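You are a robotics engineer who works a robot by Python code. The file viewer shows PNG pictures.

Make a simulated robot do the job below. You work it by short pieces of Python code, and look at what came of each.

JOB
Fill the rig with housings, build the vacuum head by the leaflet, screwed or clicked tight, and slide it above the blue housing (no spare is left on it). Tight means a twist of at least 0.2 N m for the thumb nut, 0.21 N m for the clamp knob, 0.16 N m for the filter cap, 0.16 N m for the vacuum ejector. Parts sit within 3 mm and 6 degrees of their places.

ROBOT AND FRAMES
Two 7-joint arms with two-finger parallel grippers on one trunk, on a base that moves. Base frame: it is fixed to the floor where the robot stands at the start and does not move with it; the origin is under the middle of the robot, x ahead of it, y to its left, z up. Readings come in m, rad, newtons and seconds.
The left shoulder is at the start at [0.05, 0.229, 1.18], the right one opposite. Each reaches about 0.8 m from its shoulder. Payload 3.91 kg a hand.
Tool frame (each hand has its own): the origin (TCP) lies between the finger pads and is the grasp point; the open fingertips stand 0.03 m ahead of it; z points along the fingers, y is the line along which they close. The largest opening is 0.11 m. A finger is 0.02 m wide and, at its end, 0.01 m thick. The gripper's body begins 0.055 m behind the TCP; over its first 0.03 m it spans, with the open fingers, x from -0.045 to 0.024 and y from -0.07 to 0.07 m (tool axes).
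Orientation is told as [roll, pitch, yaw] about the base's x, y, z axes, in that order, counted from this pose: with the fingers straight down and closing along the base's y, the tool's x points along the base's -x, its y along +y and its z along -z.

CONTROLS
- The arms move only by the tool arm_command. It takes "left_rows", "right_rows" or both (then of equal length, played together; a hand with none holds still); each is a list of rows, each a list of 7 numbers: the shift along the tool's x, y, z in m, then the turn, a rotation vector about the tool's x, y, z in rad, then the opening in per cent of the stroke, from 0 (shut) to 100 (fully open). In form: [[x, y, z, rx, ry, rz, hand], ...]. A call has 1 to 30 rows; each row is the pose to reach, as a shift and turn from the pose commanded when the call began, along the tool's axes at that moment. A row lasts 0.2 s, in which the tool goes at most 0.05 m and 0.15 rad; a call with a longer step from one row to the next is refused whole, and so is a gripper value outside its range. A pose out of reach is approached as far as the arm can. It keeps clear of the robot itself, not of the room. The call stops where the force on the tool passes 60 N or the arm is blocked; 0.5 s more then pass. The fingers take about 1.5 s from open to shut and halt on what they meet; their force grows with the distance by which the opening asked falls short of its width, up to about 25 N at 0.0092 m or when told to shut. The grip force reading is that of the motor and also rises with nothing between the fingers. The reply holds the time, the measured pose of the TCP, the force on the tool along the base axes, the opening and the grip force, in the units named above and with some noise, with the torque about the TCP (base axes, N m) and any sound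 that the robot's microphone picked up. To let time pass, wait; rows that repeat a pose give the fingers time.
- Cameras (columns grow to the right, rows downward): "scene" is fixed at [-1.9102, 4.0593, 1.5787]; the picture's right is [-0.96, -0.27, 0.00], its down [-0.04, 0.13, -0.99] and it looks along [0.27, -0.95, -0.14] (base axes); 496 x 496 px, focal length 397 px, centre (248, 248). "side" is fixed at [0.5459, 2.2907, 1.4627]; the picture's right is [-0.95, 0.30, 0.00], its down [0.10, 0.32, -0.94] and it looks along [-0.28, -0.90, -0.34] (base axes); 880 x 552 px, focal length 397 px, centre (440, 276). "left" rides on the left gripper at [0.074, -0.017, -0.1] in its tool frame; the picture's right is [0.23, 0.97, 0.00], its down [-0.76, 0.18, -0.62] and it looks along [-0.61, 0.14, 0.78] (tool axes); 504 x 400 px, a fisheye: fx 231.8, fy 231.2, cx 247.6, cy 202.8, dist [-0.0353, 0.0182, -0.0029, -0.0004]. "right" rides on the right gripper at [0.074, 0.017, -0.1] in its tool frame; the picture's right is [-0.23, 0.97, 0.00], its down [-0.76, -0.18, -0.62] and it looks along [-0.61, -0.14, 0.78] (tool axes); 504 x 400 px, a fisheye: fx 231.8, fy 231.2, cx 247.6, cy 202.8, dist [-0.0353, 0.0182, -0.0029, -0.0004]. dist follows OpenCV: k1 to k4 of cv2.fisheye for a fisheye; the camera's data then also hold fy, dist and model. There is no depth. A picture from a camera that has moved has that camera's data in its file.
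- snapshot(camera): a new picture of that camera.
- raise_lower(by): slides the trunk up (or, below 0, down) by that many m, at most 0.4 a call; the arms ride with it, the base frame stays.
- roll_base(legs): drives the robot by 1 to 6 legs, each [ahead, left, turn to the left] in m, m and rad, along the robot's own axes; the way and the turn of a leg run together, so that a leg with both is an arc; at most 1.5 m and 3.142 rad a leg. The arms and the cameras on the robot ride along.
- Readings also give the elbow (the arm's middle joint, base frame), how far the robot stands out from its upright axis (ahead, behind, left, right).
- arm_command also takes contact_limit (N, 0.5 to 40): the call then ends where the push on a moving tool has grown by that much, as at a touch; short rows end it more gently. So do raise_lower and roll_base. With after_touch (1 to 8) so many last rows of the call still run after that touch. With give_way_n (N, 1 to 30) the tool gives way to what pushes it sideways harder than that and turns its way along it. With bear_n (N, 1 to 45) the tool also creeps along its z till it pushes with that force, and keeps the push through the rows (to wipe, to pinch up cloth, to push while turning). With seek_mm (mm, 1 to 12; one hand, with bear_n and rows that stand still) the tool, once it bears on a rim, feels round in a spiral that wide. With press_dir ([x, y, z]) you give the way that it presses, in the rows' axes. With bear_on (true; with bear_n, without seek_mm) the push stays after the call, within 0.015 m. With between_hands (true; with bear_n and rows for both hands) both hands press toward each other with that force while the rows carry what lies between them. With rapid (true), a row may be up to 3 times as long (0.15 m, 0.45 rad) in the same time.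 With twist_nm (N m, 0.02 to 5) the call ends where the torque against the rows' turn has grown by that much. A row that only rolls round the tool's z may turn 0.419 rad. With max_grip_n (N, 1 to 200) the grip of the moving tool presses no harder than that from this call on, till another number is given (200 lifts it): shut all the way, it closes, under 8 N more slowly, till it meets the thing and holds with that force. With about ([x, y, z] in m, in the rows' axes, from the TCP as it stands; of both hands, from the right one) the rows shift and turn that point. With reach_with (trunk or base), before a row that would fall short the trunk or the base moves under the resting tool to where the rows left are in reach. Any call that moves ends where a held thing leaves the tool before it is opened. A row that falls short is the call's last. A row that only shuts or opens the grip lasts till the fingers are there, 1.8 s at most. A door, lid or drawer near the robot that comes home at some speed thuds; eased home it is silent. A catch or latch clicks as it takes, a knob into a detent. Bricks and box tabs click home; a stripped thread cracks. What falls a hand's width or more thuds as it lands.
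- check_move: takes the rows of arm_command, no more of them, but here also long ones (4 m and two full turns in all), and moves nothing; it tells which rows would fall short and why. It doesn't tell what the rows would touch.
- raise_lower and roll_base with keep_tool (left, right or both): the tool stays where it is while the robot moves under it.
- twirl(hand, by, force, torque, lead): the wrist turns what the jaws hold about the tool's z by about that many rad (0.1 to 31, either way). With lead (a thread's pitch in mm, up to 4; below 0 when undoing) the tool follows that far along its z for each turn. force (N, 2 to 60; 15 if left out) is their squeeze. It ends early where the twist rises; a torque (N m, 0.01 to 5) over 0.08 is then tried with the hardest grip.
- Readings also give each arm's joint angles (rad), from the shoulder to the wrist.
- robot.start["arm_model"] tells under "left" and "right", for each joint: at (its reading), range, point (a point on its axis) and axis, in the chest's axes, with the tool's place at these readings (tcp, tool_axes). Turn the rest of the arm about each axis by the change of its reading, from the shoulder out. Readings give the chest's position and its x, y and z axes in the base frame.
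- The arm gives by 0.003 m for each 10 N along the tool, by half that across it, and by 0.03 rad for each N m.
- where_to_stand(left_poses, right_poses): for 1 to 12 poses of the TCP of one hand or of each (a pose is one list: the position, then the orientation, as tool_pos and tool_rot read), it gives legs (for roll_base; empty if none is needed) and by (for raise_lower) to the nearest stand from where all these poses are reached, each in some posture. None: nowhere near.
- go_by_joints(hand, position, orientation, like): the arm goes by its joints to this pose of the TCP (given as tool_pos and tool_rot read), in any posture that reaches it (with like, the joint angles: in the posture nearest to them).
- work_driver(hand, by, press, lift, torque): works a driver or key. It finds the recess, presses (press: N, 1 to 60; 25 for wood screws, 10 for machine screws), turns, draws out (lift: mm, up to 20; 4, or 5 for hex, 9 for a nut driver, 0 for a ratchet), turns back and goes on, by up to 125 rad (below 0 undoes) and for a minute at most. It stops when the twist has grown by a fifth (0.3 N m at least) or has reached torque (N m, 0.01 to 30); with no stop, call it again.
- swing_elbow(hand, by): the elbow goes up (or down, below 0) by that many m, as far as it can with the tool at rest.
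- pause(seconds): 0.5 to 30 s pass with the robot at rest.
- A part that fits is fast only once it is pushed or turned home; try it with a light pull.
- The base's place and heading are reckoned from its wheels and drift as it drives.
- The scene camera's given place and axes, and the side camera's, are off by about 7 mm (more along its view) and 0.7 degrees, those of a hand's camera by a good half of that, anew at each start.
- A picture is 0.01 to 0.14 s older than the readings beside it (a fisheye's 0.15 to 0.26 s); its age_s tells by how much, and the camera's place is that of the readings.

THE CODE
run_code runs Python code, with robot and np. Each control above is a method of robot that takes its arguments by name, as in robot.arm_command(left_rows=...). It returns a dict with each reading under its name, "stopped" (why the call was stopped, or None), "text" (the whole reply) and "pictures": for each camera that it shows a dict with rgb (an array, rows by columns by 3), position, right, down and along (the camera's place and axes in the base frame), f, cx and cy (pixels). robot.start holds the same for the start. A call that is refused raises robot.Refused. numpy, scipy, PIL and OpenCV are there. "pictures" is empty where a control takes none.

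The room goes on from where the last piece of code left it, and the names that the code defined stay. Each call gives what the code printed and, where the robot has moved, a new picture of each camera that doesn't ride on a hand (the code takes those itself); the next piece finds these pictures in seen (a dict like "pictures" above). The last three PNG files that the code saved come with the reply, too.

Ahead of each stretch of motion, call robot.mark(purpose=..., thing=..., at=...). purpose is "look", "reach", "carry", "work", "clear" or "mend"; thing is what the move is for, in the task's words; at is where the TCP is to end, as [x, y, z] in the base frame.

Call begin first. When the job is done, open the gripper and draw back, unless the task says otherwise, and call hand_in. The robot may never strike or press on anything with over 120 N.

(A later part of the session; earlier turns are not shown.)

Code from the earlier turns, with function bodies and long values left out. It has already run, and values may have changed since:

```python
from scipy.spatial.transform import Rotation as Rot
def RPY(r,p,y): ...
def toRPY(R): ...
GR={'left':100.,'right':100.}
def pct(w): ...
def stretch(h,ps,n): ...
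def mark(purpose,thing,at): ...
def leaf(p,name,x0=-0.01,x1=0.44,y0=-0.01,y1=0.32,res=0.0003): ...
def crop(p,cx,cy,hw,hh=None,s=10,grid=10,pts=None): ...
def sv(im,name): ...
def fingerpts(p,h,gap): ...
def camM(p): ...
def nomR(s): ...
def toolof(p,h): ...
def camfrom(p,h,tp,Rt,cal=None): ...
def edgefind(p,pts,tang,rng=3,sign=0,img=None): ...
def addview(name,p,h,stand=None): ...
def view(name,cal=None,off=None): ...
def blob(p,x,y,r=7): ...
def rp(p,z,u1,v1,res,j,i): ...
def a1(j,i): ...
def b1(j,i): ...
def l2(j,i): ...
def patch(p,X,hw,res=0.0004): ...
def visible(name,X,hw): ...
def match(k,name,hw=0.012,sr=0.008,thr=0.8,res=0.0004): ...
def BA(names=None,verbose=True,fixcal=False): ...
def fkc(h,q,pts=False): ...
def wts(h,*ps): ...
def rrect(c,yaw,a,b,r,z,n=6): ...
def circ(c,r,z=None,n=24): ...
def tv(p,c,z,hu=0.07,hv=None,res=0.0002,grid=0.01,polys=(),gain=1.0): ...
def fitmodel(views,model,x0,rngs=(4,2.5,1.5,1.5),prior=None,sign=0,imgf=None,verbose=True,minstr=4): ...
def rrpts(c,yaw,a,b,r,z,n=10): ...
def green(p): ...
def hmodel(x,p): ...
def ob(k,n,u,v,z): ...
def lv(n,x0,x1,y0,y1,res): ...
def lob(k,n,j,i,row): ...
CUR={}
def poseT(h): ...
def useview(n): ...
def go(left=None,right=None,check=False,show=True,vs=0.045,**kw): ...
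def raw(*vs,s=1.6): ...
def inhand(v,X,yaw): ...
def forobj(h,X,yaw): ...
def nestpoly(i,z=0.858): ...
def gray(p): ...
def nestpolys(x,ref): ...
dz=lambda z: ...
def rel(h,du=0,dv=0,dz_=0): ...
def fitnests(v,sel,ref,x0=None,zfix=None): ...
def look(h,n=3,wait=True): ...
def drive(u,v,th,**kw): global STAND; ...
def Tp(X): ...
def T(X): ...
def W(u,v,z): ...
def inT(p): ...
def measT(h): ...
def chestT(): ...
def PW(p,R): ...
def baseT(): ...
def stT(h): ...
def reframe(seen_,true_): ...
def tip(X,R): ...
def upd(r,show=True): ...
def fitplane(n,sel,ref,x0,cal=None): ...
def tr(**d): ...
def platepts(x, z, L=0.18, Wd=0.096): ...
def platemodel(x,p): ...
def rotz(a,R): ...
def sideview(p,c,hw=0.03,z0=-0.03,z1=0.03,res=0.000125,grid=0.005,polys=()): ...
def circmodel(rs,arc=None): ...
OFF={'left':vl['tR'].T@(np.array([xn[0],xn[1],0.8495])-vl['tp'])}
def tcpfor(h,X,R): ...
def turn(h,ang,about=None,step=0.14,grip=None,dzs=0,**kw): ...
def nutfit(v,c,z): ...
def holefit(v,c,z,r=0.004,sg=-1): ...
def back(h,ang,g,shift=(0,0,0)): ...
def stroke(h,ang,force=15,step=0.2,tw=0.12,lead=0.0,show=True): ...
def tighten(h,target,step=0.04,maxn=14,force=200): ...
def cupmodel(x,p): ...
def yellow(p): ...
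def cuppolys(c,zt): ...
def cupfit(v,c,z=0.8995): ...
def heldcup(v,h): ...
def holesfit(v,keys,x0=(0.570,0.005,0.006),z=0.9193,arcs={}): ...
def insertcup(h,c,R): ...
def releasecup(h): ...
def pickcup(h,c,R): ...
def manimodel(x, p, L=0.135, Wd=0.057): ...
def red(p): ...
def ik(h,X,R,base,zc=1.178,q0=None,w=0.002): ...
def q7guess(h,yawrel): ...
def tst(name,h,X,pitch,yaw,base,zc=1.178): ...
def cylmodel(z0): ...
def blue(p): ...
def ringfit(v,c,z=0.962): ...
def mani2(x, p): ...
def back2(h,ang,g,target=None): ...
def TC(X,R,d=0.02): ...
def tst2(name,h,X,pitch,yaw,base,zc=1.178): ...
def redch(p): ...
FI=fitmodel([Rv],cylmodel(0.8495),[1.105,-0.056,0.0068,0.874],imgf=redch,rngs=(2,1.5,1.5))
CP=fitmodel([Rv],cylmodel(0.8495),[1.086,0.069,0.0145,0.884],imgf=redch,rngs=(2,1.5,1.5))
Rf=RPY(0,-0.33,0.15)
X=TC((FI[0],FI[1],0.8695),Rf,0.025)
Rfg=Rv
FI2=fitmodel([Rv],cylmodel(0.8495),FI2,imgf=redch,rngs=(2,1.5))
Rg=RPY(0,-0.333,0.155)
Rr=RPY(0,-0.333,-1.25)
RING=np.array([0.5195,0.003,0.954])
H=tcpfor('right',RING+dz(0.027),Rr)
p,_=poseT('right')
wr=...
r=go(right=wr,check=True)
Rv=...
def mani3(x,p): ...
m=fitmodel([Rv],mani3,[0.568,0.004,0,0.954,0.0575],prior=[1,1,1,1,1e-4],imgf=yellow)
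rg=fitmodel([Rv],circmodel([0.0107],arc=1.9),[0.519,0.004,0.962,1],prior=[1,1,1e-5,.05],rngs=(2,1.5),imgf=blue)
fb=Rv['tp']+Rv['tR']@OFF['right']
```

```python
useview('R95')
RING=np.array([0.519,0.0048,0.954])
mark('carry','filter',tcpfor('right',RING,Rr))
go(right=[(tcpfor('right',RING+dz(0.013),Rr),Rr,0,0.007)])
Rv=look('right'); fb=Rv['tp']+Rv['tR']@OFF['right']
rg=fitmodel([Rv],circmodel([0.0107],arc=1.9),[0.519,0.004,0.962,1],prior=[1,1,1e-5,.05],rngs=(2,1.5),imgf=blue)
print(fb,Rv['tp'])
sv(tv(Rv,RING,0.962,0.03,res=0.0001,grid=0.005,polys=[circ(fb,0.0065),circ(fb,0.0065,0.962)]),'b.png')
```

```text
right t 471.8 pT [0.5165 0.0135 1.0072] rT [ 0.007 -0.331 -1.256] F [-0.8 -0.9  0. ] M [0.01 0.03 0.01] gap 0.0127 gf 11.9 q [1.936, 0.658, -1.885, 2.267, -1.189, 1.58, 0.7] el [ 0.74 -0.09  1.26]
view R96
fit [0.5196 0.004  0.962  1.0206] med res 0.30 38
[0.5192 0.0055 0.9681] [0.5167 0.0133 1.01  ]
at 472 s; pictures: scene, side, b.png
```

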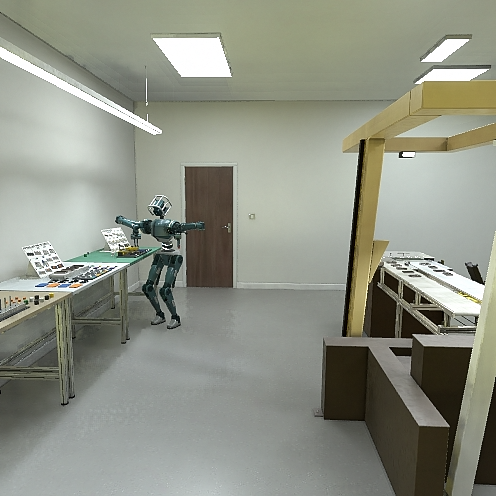

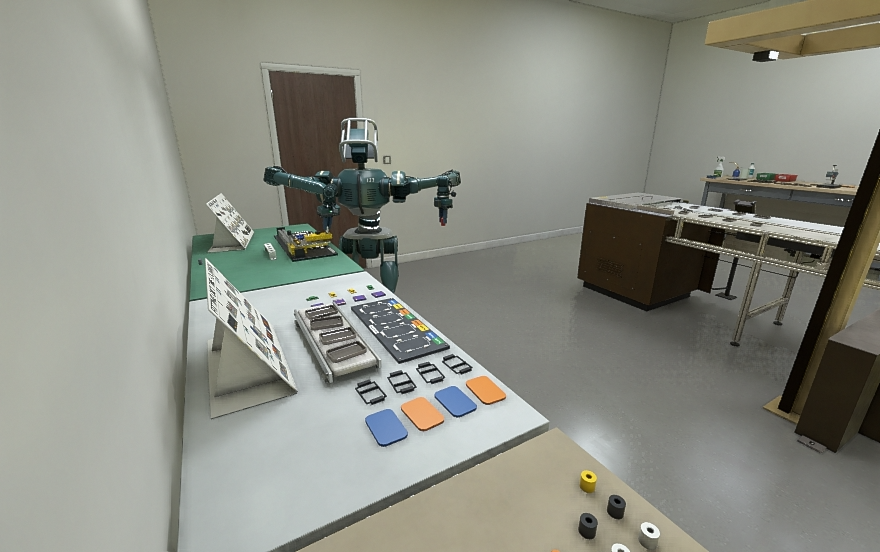

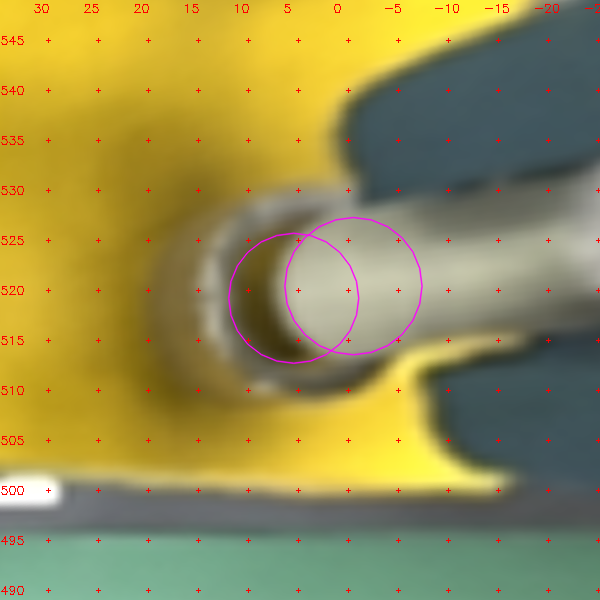

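```python
p,R=poseT('right'); s=np.array([0.0003,-0.0012,0])
r=go(right=[(p+s-dz(0.002),R,0,0.003),(p+s-dz(0.017),R,0,0.002)],contact_limit=3.5)
Rv=look('right',wait=False); fb=Rv['tp']+Rv['tR']@OFF['right']
print(fb,Rv['tp'])
sv(raw(Rv),'a.png')
sv(tv(Rv,RING,0.962,0.03,res=0.0001,grid=0.005,polys=[circ(fb,0.0065),circ(fb,0.0065,0.962)]),'b.png')
```

```text
STOPPED: stopped in row 8 (right hand): the force on the tool changed by as much as was asked; the commanded pose now lies on the row's line, as far along as the tool got
right t 474.3 pT [0.5168 0.0127 0.9982] rT [ 0.007 -0.33  -1.254] F [-0.   0.4 -0.2] M [ 0.03  0.03 -0.02] gap 0.0127 gf 12.2 q [1.913, 0.658, -1.901, 2.272, -1.222, 1.564, 0.705] el [ 0.74 -0.09  1.25]
view R97
[0.5198 0.0035 0.9573] [0.5172 0.0113 0.9992]
at 474 s; pictures: scene, side, a.png, b.png
```

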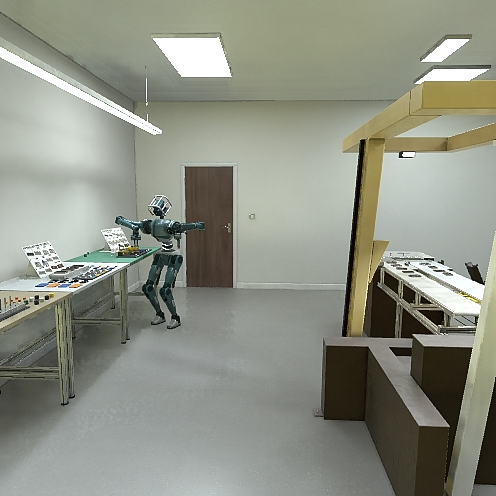

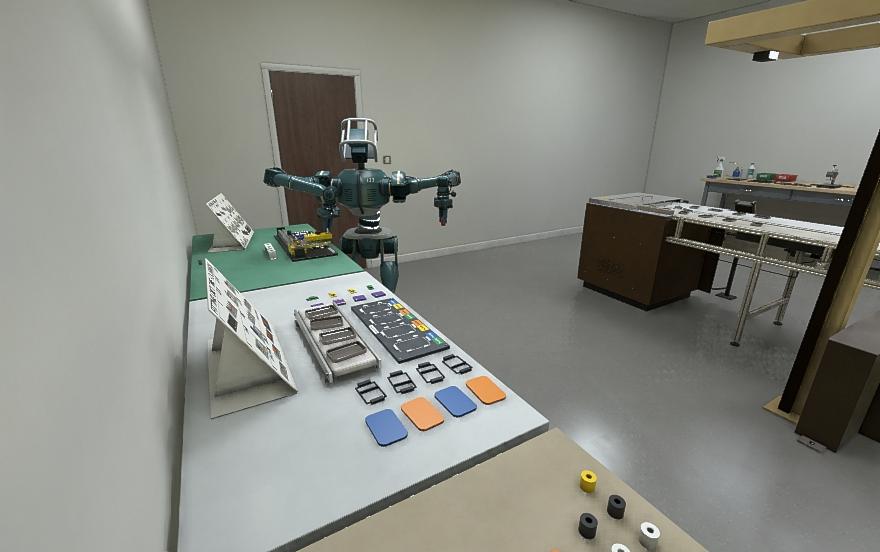

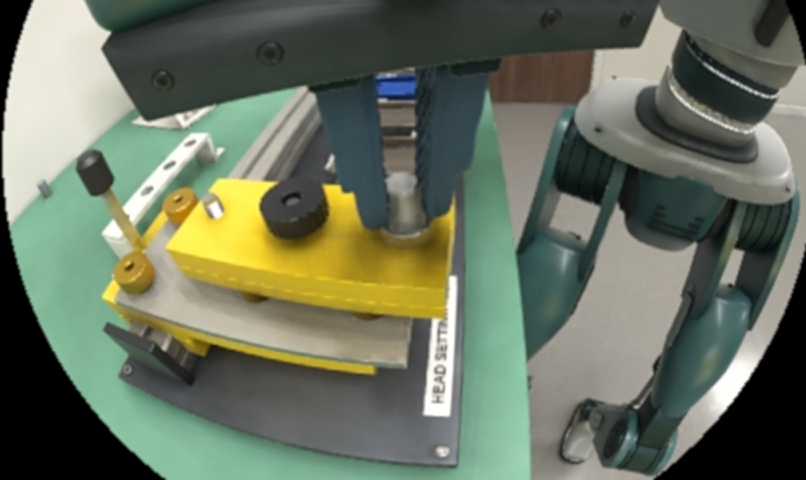

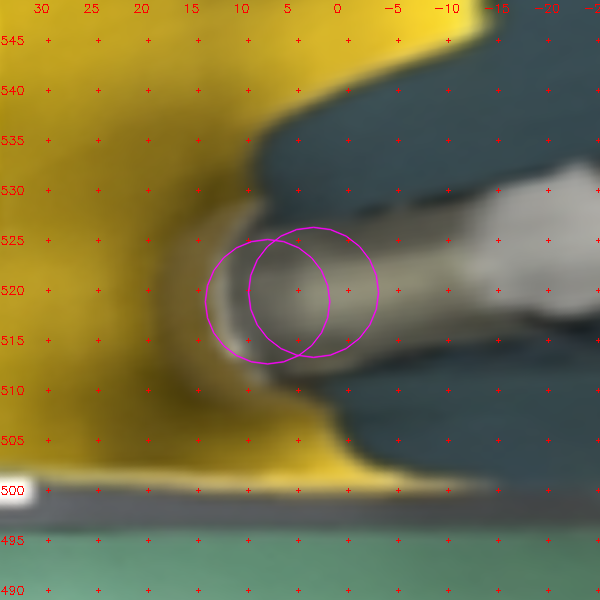

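```python
p,R=poseT('right')
mark('work','filter',p-dz(0.002))
r=go(right=[(p-dz(0.006),R,0,0.0008)],contact_limit=8)
print([l for l in r['text'].split('\n') if 'sound' in l or 'click' in l])
Rv=look('right',wait=False); fb=Rv['tp']+Rv['tR']@OFF['right']
print(fb,Rv['tp'])
R97=view('R97')
sv(np.hstack([crop(v,250,165,45,s=7,grid=0)[::-1,::-1] for v in (R97,Rv)]),'a.png')
```

```text
STOPPED: stopped in row 6 (right hand): the force on the tool changed by as much as was asked; the commanded pose now lies on the row's line, as far along as the tool got
right t 476.1 pT [0.5167 0.0126 0.9982] rT [ 0.006 -0.329 -1.254] F [ 0.8 -0.1 -0.1] M [-0.01 -0.04 -0.01] gap 0.0127 gf 12.4 q [1.911, 0.658, -1.899, 2.272, -1.222, 1.566, 0.705] el [ 0.74 -0.09  1.25]
[]
view R98
[0.5197 0.0034 0.9572] [0.517  0.0112 0.9991]
at 476 s; pictures: scene, side, a.png
```

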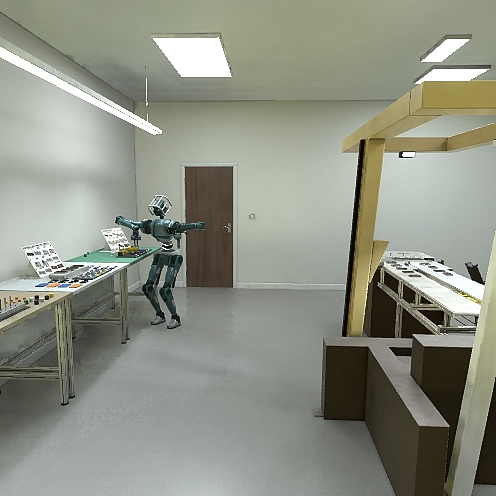

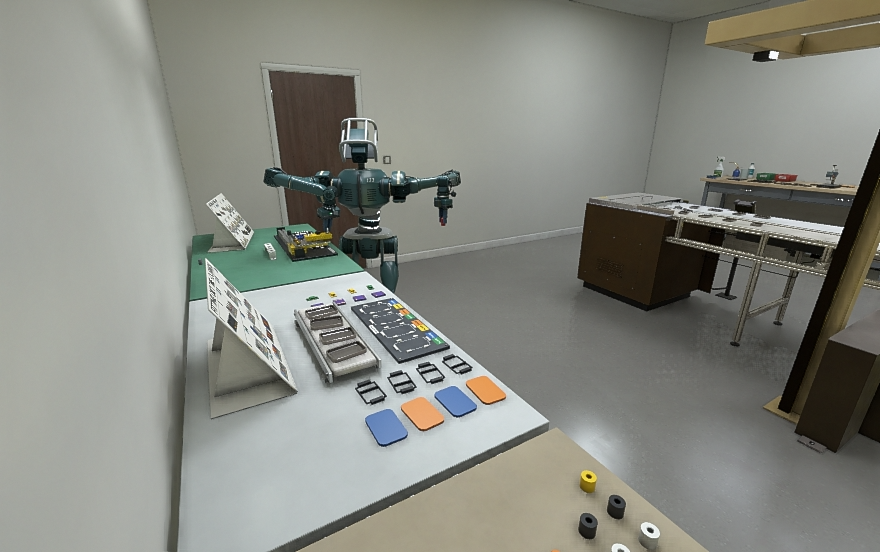

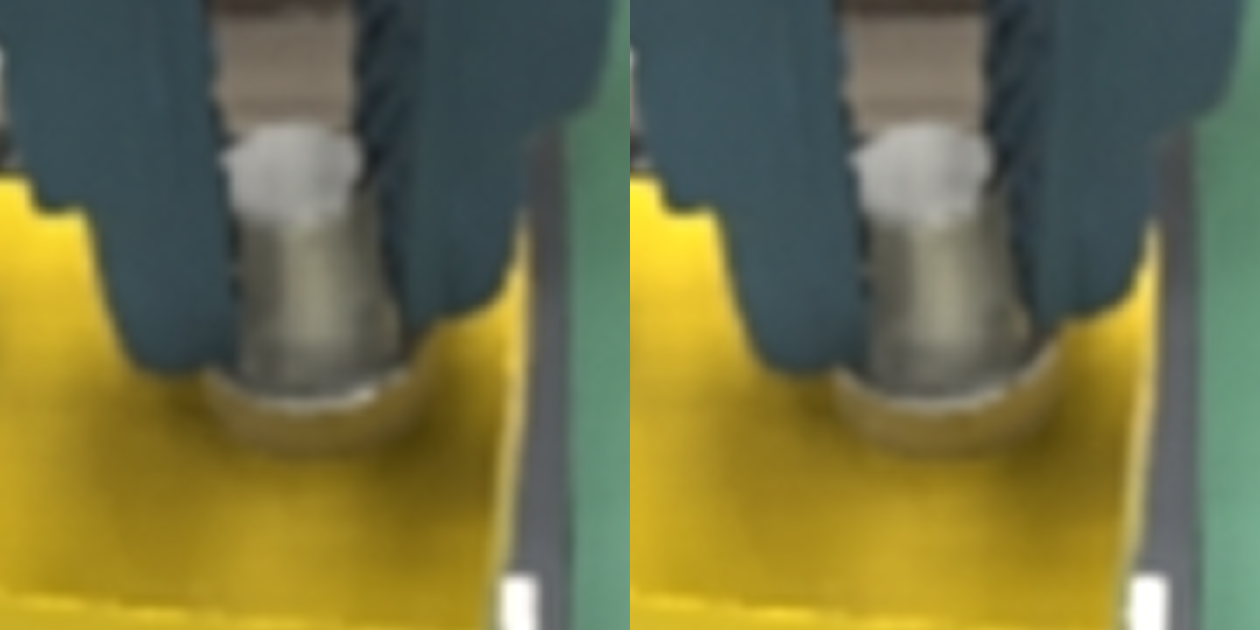

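```python
p,R=poseT('right')
mark('clear','filter',p+dz(0.035))
go(right=[(p,R,24)],show=False)
go(right=[(p+dz(0.035),R,32,0.018)])
Rv=look('right'); R99=Rv
rg=fitmodel([Rv],circmodel([0.0107],arc=1.9),[0.519,0.004,0.962,1],prior=[1,1,1e-5,.05],rngs=(2,1.5),imgf=blue)
sv(raw(Rv),'a.png')
sv(sideview(Rv,(0.5195,0.004,0.965),0.03,-0.025,0.03,0.0001),'b.png')
```

```text
right t 477.8 pT [0.5189 0.0112 1.0335] rT [ 0.006 -0.328 -1.254] F [0.4 0.3 0.4] M [-0.02  0.01  0.01] gap 0.0344 gf 0.0 q [1.976, 0.677, -1.833, 2.267, -1.122, 1.628, 0.691] el [ 0.74 -0.1   1.27]
view R99
fit [0.5194 0.0047 0.962  1.0065] med res 0.30 39
at 478 s; pictures: scene, side, a.png, b.png
```

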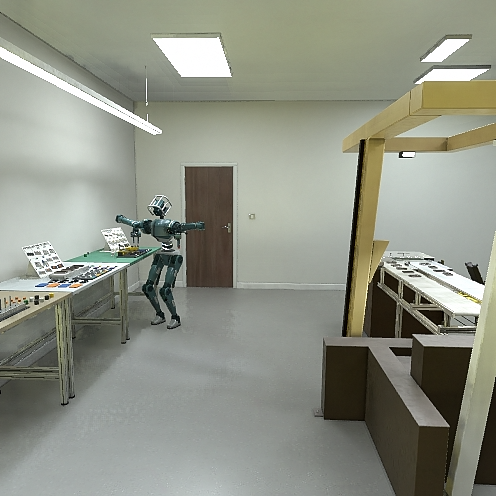

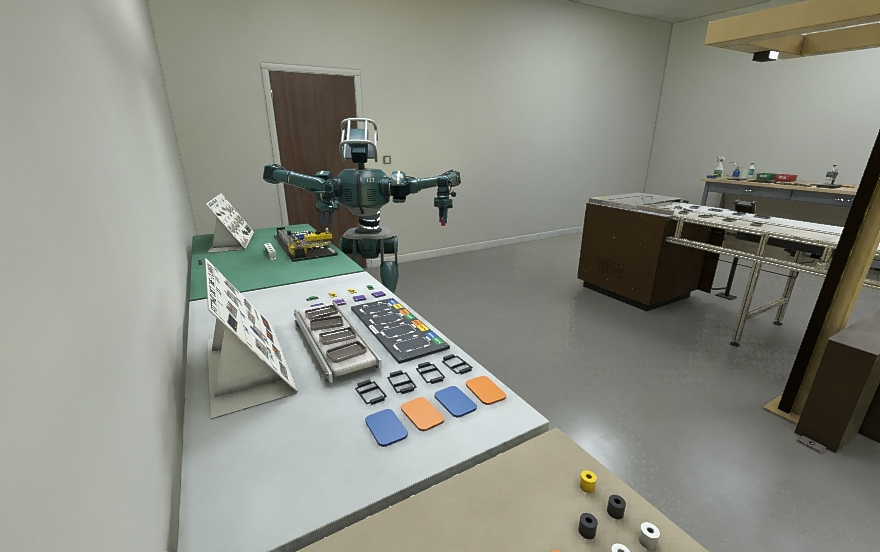

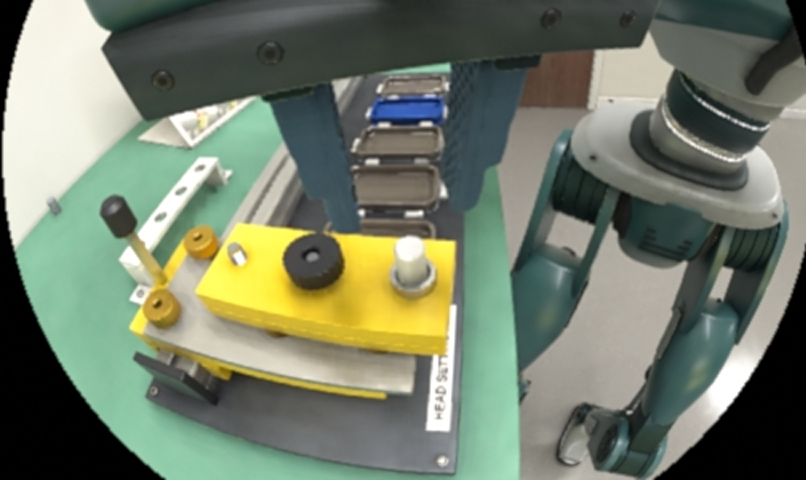

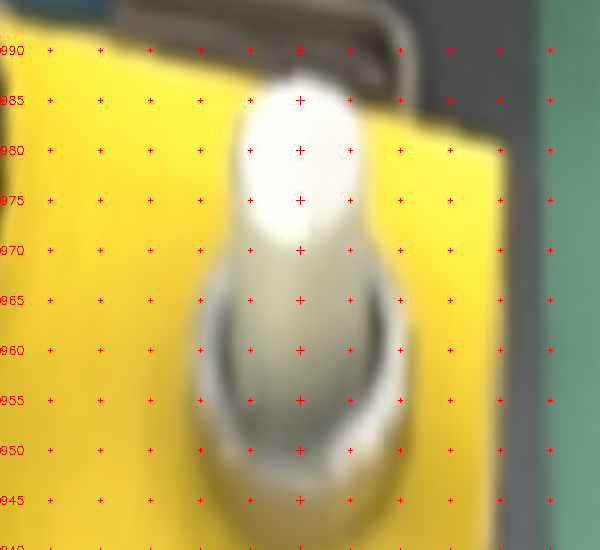

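```python
Rc=RPY(0,-0.45,0.3); C0=np.array([CP[0]-0.001,CP[1],0.873]); X=TC(C0,Rc,0.024); H=X-0.035*Rc[:,2]+dz(0.008)
wr=[(np.array([0.57,0.02,1.068]),RPY(0,-0.33,-1.05),35),(np.array([0.76,0.04,1.07]),RPY(0,-0.36,-0.45),40),(np.array([0.96,0.05,1.0]),RPY(0,-0.42,0.15),44),(H,Rc,45,0.035)]
r=go(right=wr+[(X,Rc,44)],check=True)
if 'every row' in r['text']:
    mark('reach','filter cap',X)
    go(right=wr)
    Rv=look('right')
    CP2=fitmodel([Rv],cylmodel(0.8495),CP,imgf=redch,rngs=(4,2,1.5,1.5))
    sv(raw(Rv),'a.png')
    sv(tv(Rv,(1.1,0.07),0.8495,0.05,0.045,res=0.00015,polys=[circ(CP2,CP2[2],0.8495),circ(CP2,CP2[2],CP2[3])]),'b.png')
```

```text
17 rows: every row is in reach
right t 482.5 pT [1.0607 0.06   0.932 ] rT [-0.006 -0.445  0.303] F [ 0.3  1.2 -0.4] M [-0.01 -0.03  0.01] gap 0.049 gf 0.1 q [1.642, 0.965, -2.035, 0.803, -1.543, 0.951, -2.461] el [ 0.78 -0.17  1.17]
view R100
fit [1.0856 0.0683 0.0143 0.8819] med res 0.23 54
at 483 s; pictures: scene, side, a.png, b.png
```

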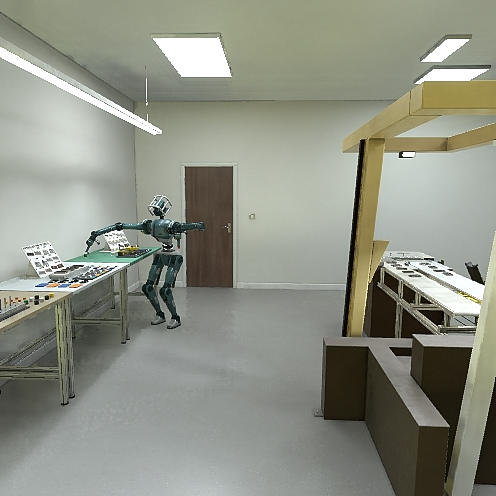

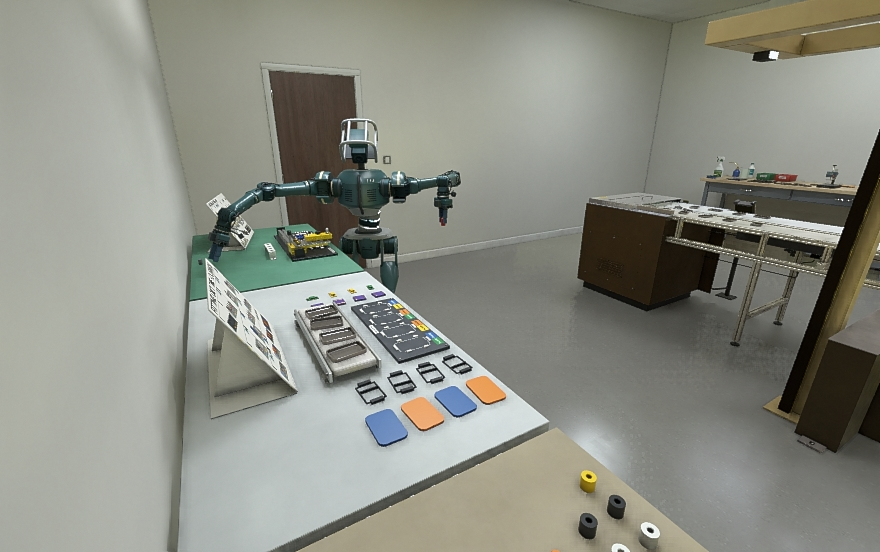

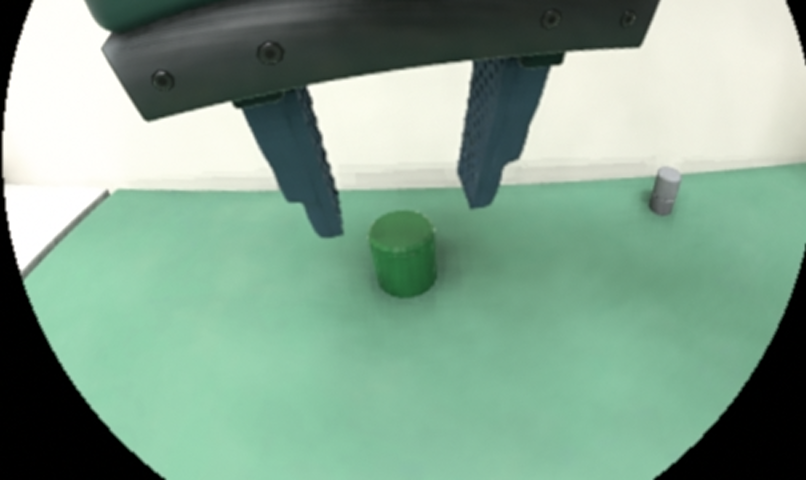

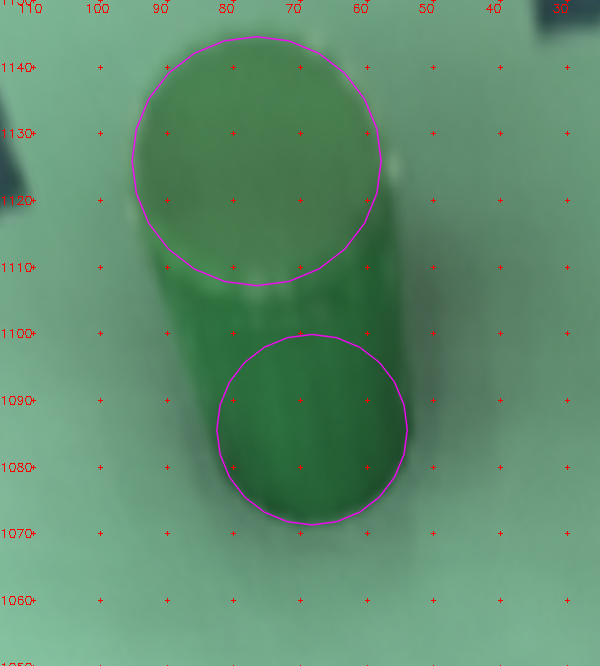

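```python
R100=Rv
SI=fitmodel([Rv],cylmodel(0.8495),[1.131,-0.096,0.0085,0.878],imgf=green,rngs=(3,2,1.5,1.5))
X=TC((1.0862,0.068,0.8735),Rc,0.024)
go(right=[(X-0.012*Rc[:,2]+dz(0.002),Rc,42,0.018),(X,Rc,40,0.008)])
go(right=[(None,None,0)],max_grip_n=20)
Rv=look('right',wait=False); Rcg=Rv
def cylmodel2(z0,a0=1.0,a1=1.0):
    def model(x,p):
        d=p['position'][:2]-np.array(x[:2]); an=np.arctan2(d[1],d[0]); t2=an+np.linspace(-a0,a0,24); t1=an+np.pi+np.linspace(-a1,a1,24)
        P=np.vstack([np.c_[x[0]+x[2]*np.cos(t1),x[1]+x[2]*np.sin(t1),0*t1+x[3]],np.c_[x[0]+x[2]*np.cos(t2),x[1]+x[2]*np.sin(t2),0*t2+z0]])
        tt=np.r_[t1,t2]
        return P,np.c_[-np.sin(tt),np.cos(tt),0*tt]
    return model
CP3=fitmodel([Rv],cylmodel2(0.8495,1.2,0.8),[1.0858,0.068,0.0148,0.8815],imgf=redch,rngs=(4,2,1.5),prior=[1,1,0.0002,1])
OFF['right']=Rv['tR'].T@(np.r_[CP3[:2],0.8495]-Rv['tp']); print(OFF['right'],toRPY(Rv['tR']),Rv['tp'])
sv(raw(Rv),'a.png')
sv(tv(Rv,(1.11,0.075),0.8495,0.05,0.045,res=0.00015,polys=[circ(CP3,CP3[2],0.8495),circ(CP3,CP3[2],CP3[3])]),'b.png')
```

```text
fit [ 1.1318 -0.0968  0.0077  0.8745] med res 0.17 32
right t 484.6 pT [1.0765 0.0684 0.8935] rT [ 0.003 -0.447  0.299] F [-0.4  0.2 -1. ] M [ 0.04 -0.03  0.02] gap 0.0441 gf 0.1 q [1.477, 0.84, -1.96, 0.527, -1.421, 0.89, -2.616] el [ 0.77 -0.13  1.14]
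right t 485.5 pT [1.0765 0.0684 0.8936] rT [ 0.003 -0.447  0.299] F [ 0.1 -0.   0.3] M [0.   0.   0.02] gap 0.0297 gf 19.3 q [1.477, 0.84, -1.962, 0.529, -1.421, 0.89, -2.616] el [ 0.77 -0.13  1.14]
view R101
fit [1.0849 0.0699 0.0151 0.8849] med res 0.30 52
[ 0.0098 -0.0002  0.0449] [ 0.0028 -0.4453  0.2985] [1.0748 0.0669 0.8943]
at 486 s; pictures: scene, side, a.png, b.png
```

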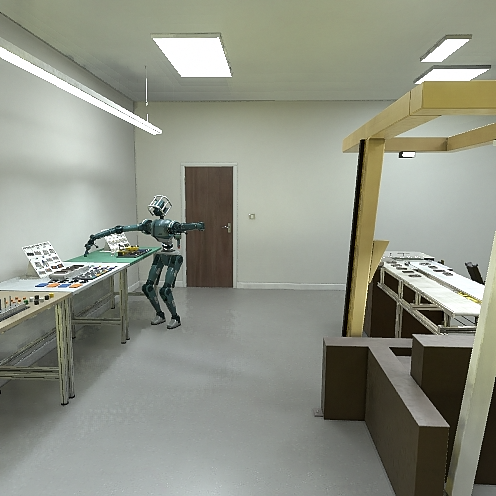

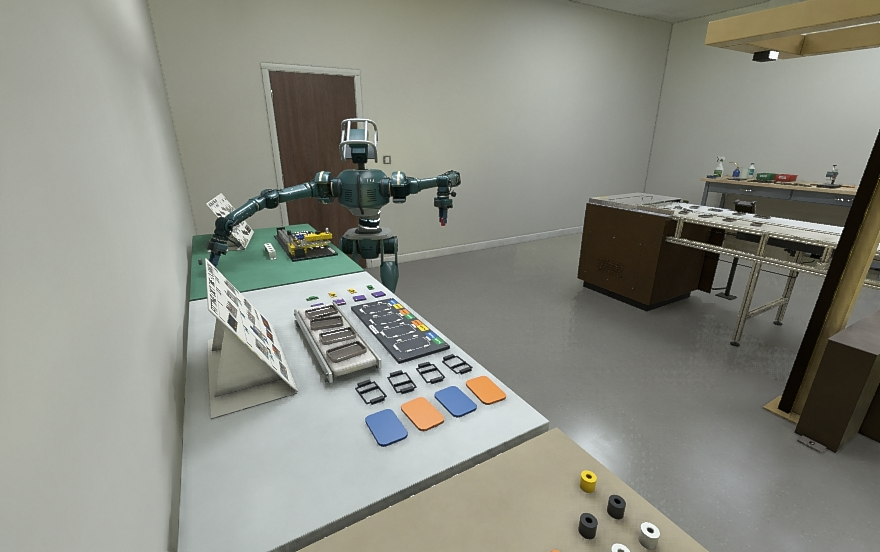

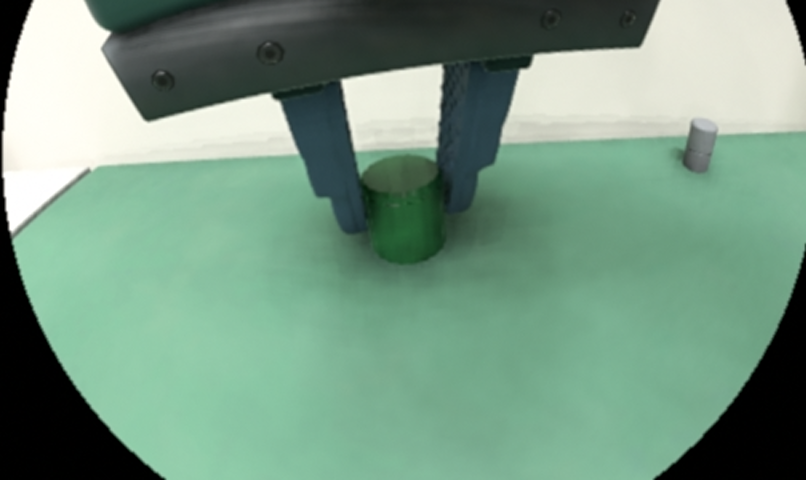

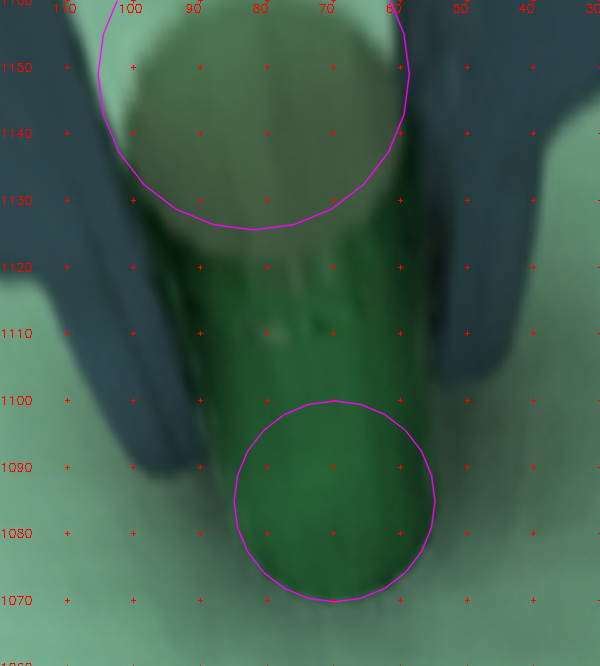

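```python
Rg=RPY(0.002,-0.446,0.299); Rr=RPY(0.002,-0.446,-1.15)
RING=np.array([0.5195,0.0042,0.954])
H=tcpfor('right',RING+dz(0.037),Rr); print(H)
p,_=poseT('right')
wr=[(p+np.array([-0.006,-0.002,0.03]),Rg,0,0.02),(np.array([0.95,0.06,1.0]),rotz(-0.2,Rg),0),(np.array([0.75,0.06,1.07]),rotz(-0.75,Rg),0),(np.array([0.555,0.025,1.06]),rotz(0.1,Rr),0),(H,Rr,0,0.025)]
r=go(right=wr+[(H-dz(0.037),Rr,0)],check=True)
if 'every row' in r['text']:
    mark('carry','filter cap',H)
    go(right=wr)
    Rv=look('right'); fb=Rv['tp']+Rv['tR']@OFF['right']
    rg=fitmodel([Rv],circmodel([0.0107],arc=1.9),[0.519,0.004,0.962,1],prior=[1,1,1e-5,.05],rngs=(2,1.5),imgf=blue)
    print(fb)
    sv(raw(Rv),'a.png')
    sv(tv(Rv,RING-[0,0.02,0],0.962,0.035,0.05,res=0.0001,grid=0.005,polys=[circ(fb,0.015),circ(rg,0.0107),circ(rg,0.0107,0.954)]),'b.png')
```

```text
[0.5153 0.0139 1.0358]
19 rows: every row is in reach
right t 489.5 pT [0.5145 0.0119 1.0325] rT [ 0.013 -0.449 -1.151] F [-0.4  0.5  0.5] M [-0.   -0.01 -0.03] gap 0.0297 gf 18.7 q [2.066, 0.548, -1.967, 2.21, -1.049, 1.614, 0.572] el [ 0.71 -0.08  1.3 ]
view R102
fit [0.52   0.0017 0.962  1.0846] med res 0.27 40
[0.5205 0.0021 0.9887]
at 490 s; pictures: scene, side, a.png, b.png
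```

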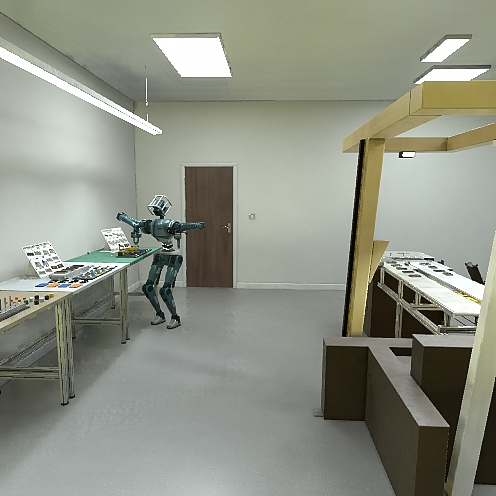

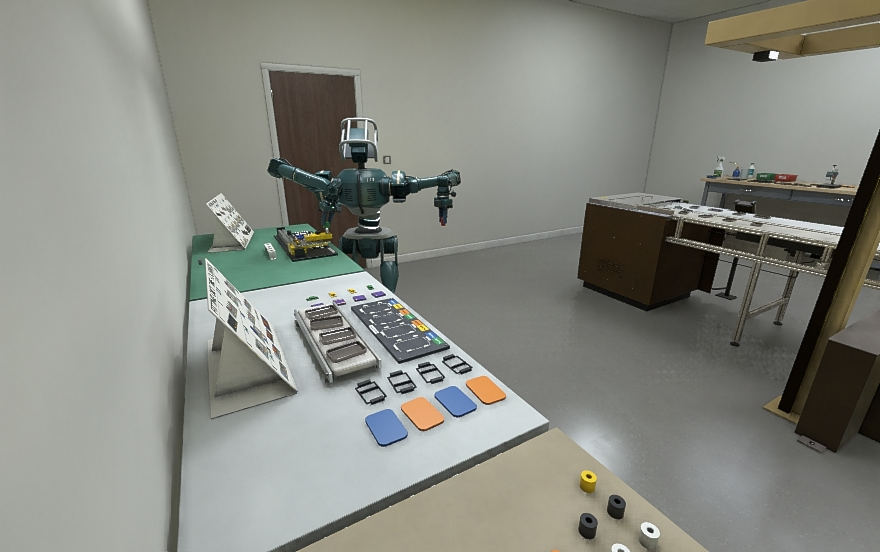

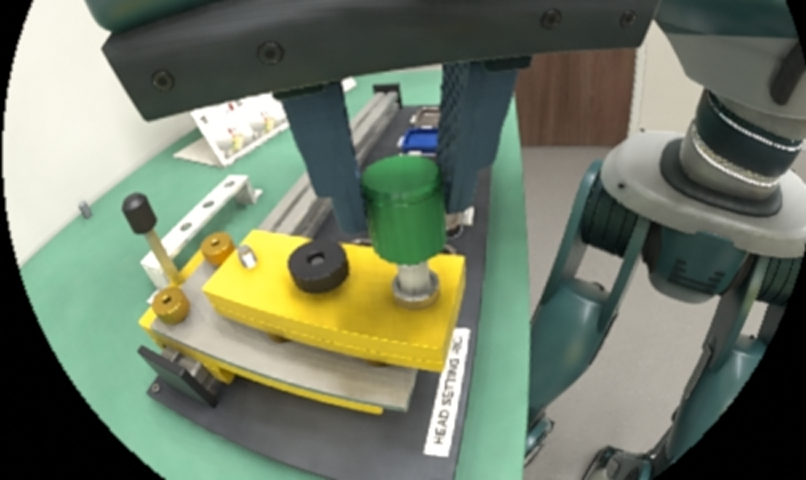

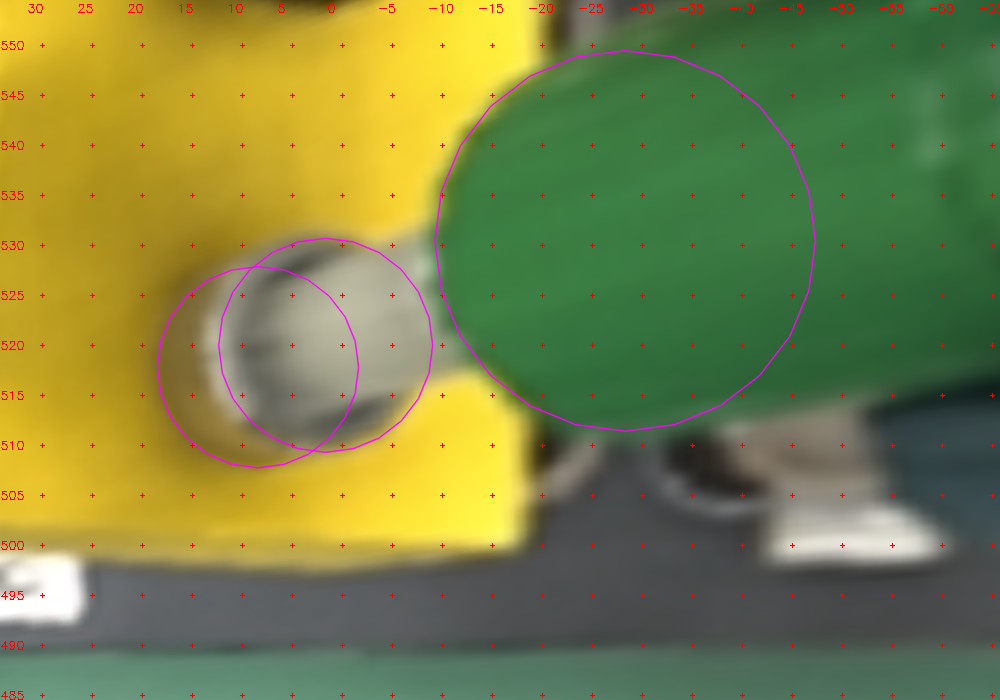

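```python
P=np.array([0.5198,0.003,0])
mark('carry','filter cap',tcpfor('right',P+dz(0.958),Rr))
go(right=[(tcpfor('right',P+dz(0.982),Rr),Rr,0,0.007),(tcpfor('right',P+dz(0.968),Rr),Rr,0,0.007)],show=False)
r=go(right=[(tcpfor('right',P+dz(0.952),Rr),Rr,0,0.002)],contact_limit=3.5)
Rv=look('right',wait=False); fb=Rv['tp']+Rv['tR']@OFF['right']; print(fb)
sv(raw(Rv),'a.png')
sv(tv(Rv,RING,0.954,0.035,0.04,res=0.0001,grid=0.005,polys=[circ(fb,0.015),circ(P,0.0107,0.954)]),'b.png')
```

```text
STOPPED: stopped in row 6 (right hand): the force on the tool changed by as much as was asked; the commanded pose now lies on the row's line, as far along as the tool got
right t 492.8 pT [0.5173 0.0164 1.0051] rT [ 0.001 -0.445 -1.148] F [-0.5  0.  -0.2] M [-0.03 -0.02  0.01] gap 0.0297 gf 19.3 q [2.021, 0.531, -2.016, 2.208, -1.11, 1.557, 0.574] el [ 0.71 -0.07  1.29]
view R103
[0.52   0.004  0.9587]
at 493 s; pictures: scene, side, a.png, b.png
```

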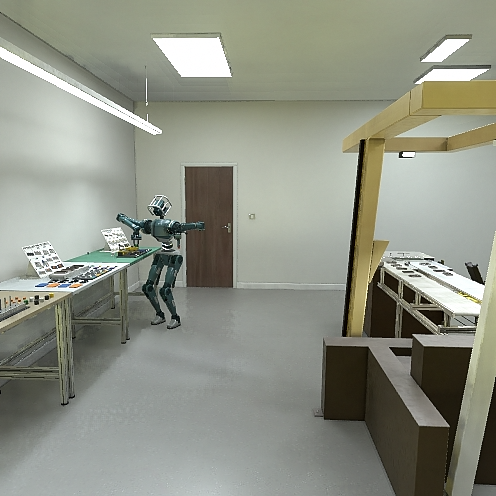

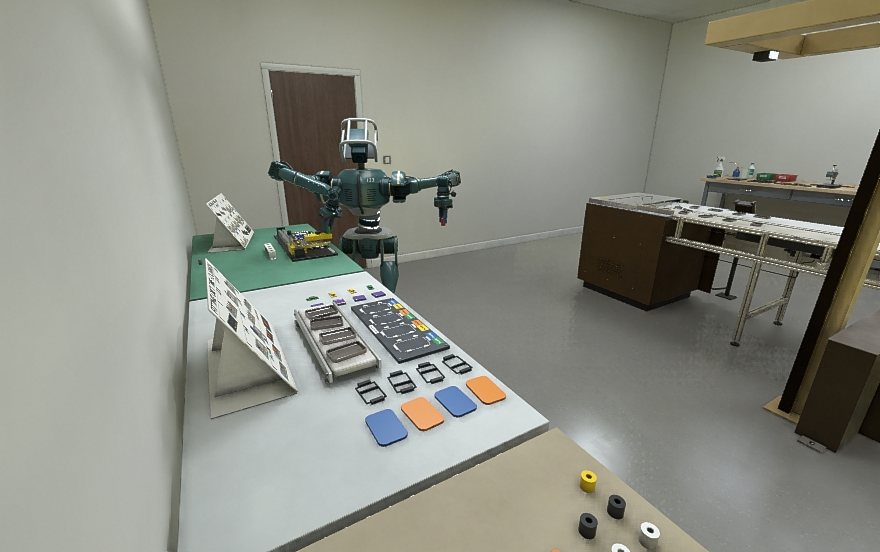

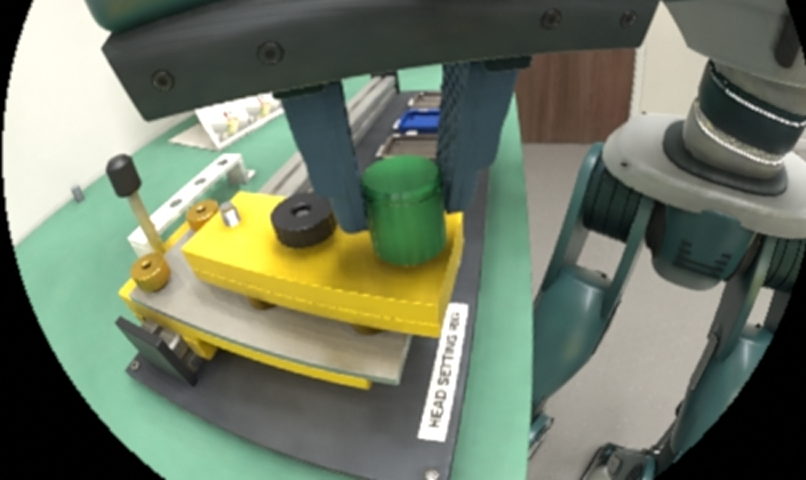

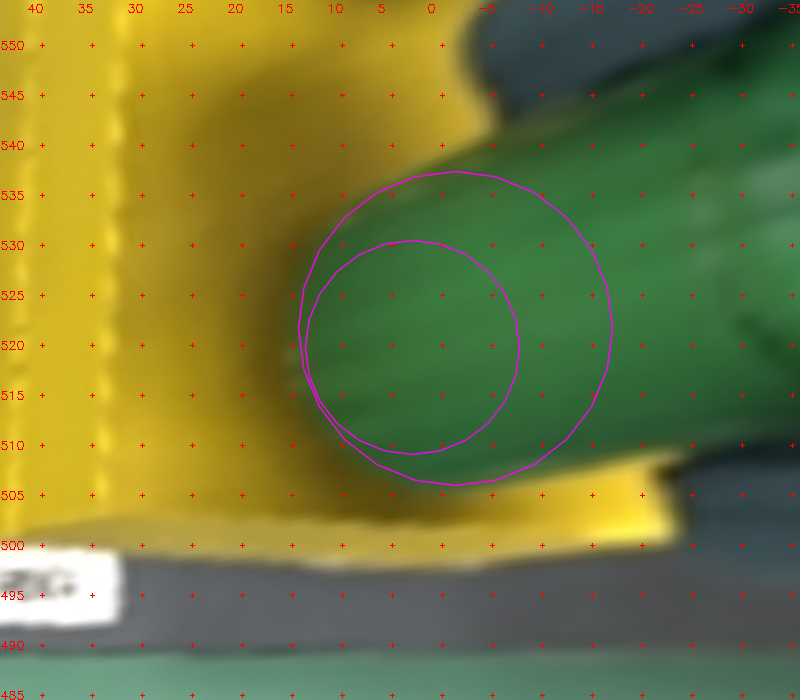

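```python
p,R=poseT('right'); dn=R.T@np.array([0,0,-1.0]); n=7
rows=[[0,0,0,*map(float,dn*0.95*i/n),0] for i in range(1,n+1)]
mark('work','filter cap',p)
r=upd(robot.arm_command(right_rows=rows,about=[float(a) for a in OFF['right']],bear_n=3,press_dir=[float(a) for a in dn],twist_nm=0.12)); CUR.pop('right',None); stT('right')
Rv=look('right'); fb=Rv['tp']+Rv['tR']@OFF['right']; print(fb, measT('right')[0]+measT('right')[1]@OFF['right'])
sv(raw(Rv),'a.png')
```

```text
right t 494.6 pT [0.5241 0.0139 1.0046] rT [-0.002 -0.446 -2.101] F [-2.6 -0.6  3.8] M [-0.01  0.   -0.01] gap 0.0297 gf 19.0 q [2.042, 0.775, -2.096, 2.166, -0.949, 1.386, 1.189] el [ 0.76 -0.13  1.27]
view R104
[0.5179 0.0048 0.961 ] [0.5185 0.0049 0.9598]
at 495 s; pictures: scene, side, a.png
```

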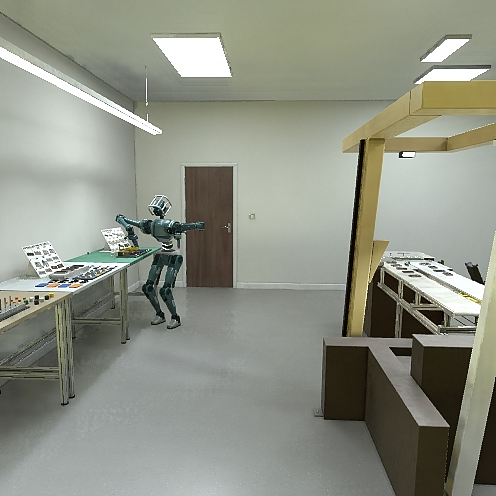

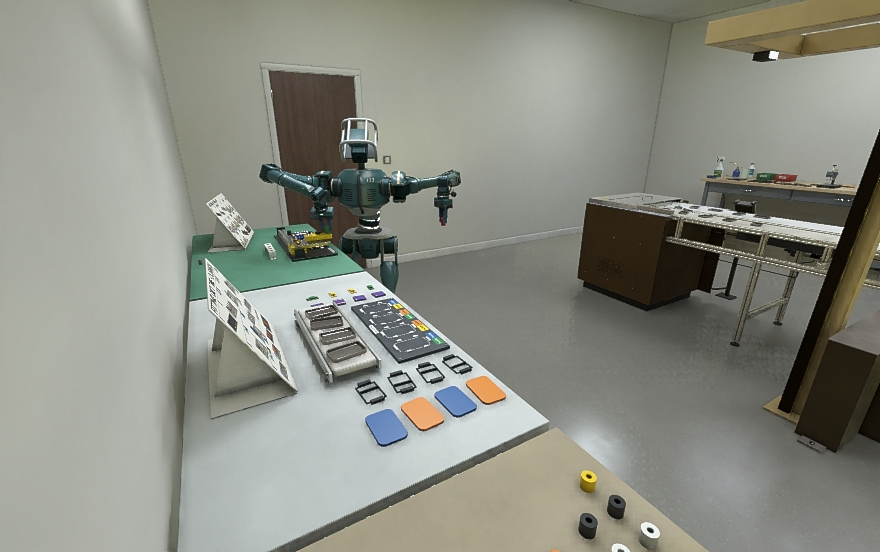

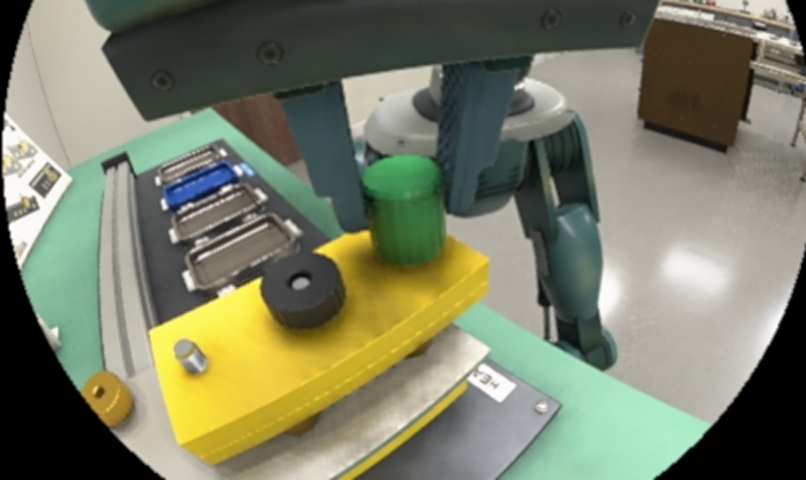

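```python
CUR.pop('right',None); p0,R0_=measT('right'); e0=toRPY(R0_)
AX=np.array([0.5187,0.0047,1.003])
wr=[]
for s in np.linspace(0,1,15)[1:]:
    wr.append((p0+(AX-p0)*min(1,s*1.0)+0,RPY(0,e0[1]*(1-s),e0[2]+(-0.35-e0[2])*s),pct(0.041)))
# keep the TCP on the tilted line through the cap's axis
wr=[(np.r_[(AX[:2]-0.024*R[:2,2]),p[2]],R,g) for p,R,g in wr]
print(p0,wr[0][0])
r=go(right=wr+[(AX,RPY(0,0,-1.9),0),(AX,RPY(0,0,-3.4),0)],check=True)
```

```text
[0.5241 0.0139 1.0046] [0.5225 0.0136 1.0045]
38 rows: every row is in reach
at 495 s; pictures: scene, side
```

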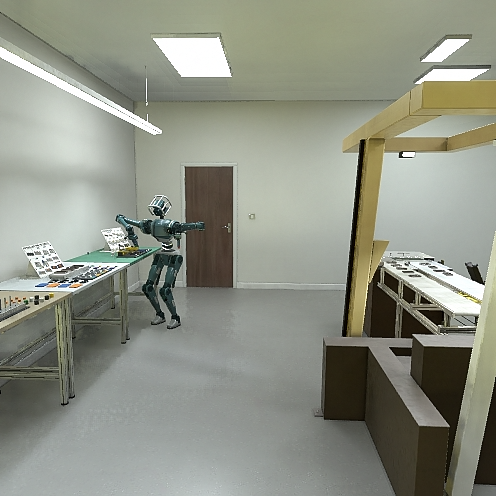

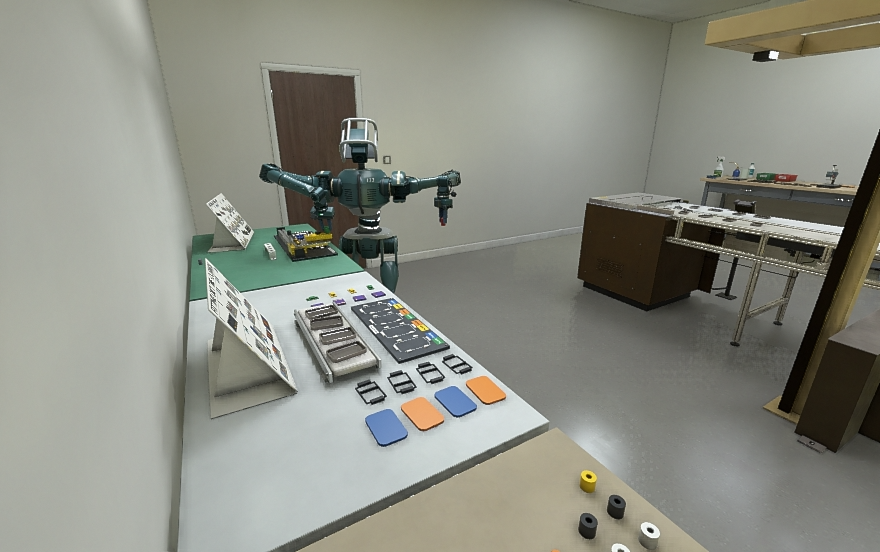

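```python
upd(robot.arm_command(right_rows=[[0,0,0,0,0,0,pct(0.042)]])); GR['right']=pct(0.042); CUR.pop('right',None)
wr=[(p,R,pct(0.042)) for p,R,g in wr]
go(right=wr)
Rv=look('right')
c=fitmodel([Rv],cylmodel2(0.9595,1.2,1.6),[0.5187,0.0045,0.0152,0.9915],imgf=redch,rngs=(4,2,1.5),prior=[1,1,0.0002,1])
print(Rv['tp'],Rv['tR'].T@(np.r_[c[:2],c[3]]-Rv['tp']))
sv(raw(Rv),'a.png')
sv(tv(Rv,RING,0.975,0.04,0.04,res=0.0001,grid=0.005,polys=[circ(c,c[2],c[3]),circ(c,c[2],0.9595)]),'b.png')
```

```text
right t 499.3 pT [0.5213 0.0057 1.0016] rT [ 0.002 -0.002 -0.341] F [-0.1 -0.2 -0.5] M [ 0.04 -0.01  0.01] gap 0.0418 gf 0.0 q [2.014, 0.885, -1.937, 2.494, -1.417, 1.346, -0.187] el [ 0.76 -0.16  1.25]
view R105
fit [0.5204 0.006  0.0155 0.9894] med res 0.17 52
[0.5201 0.0049 1.0026] [0.0001 0.0011 0.0132]
at 500 s; pictures: scene, side, a.png, b.png
```

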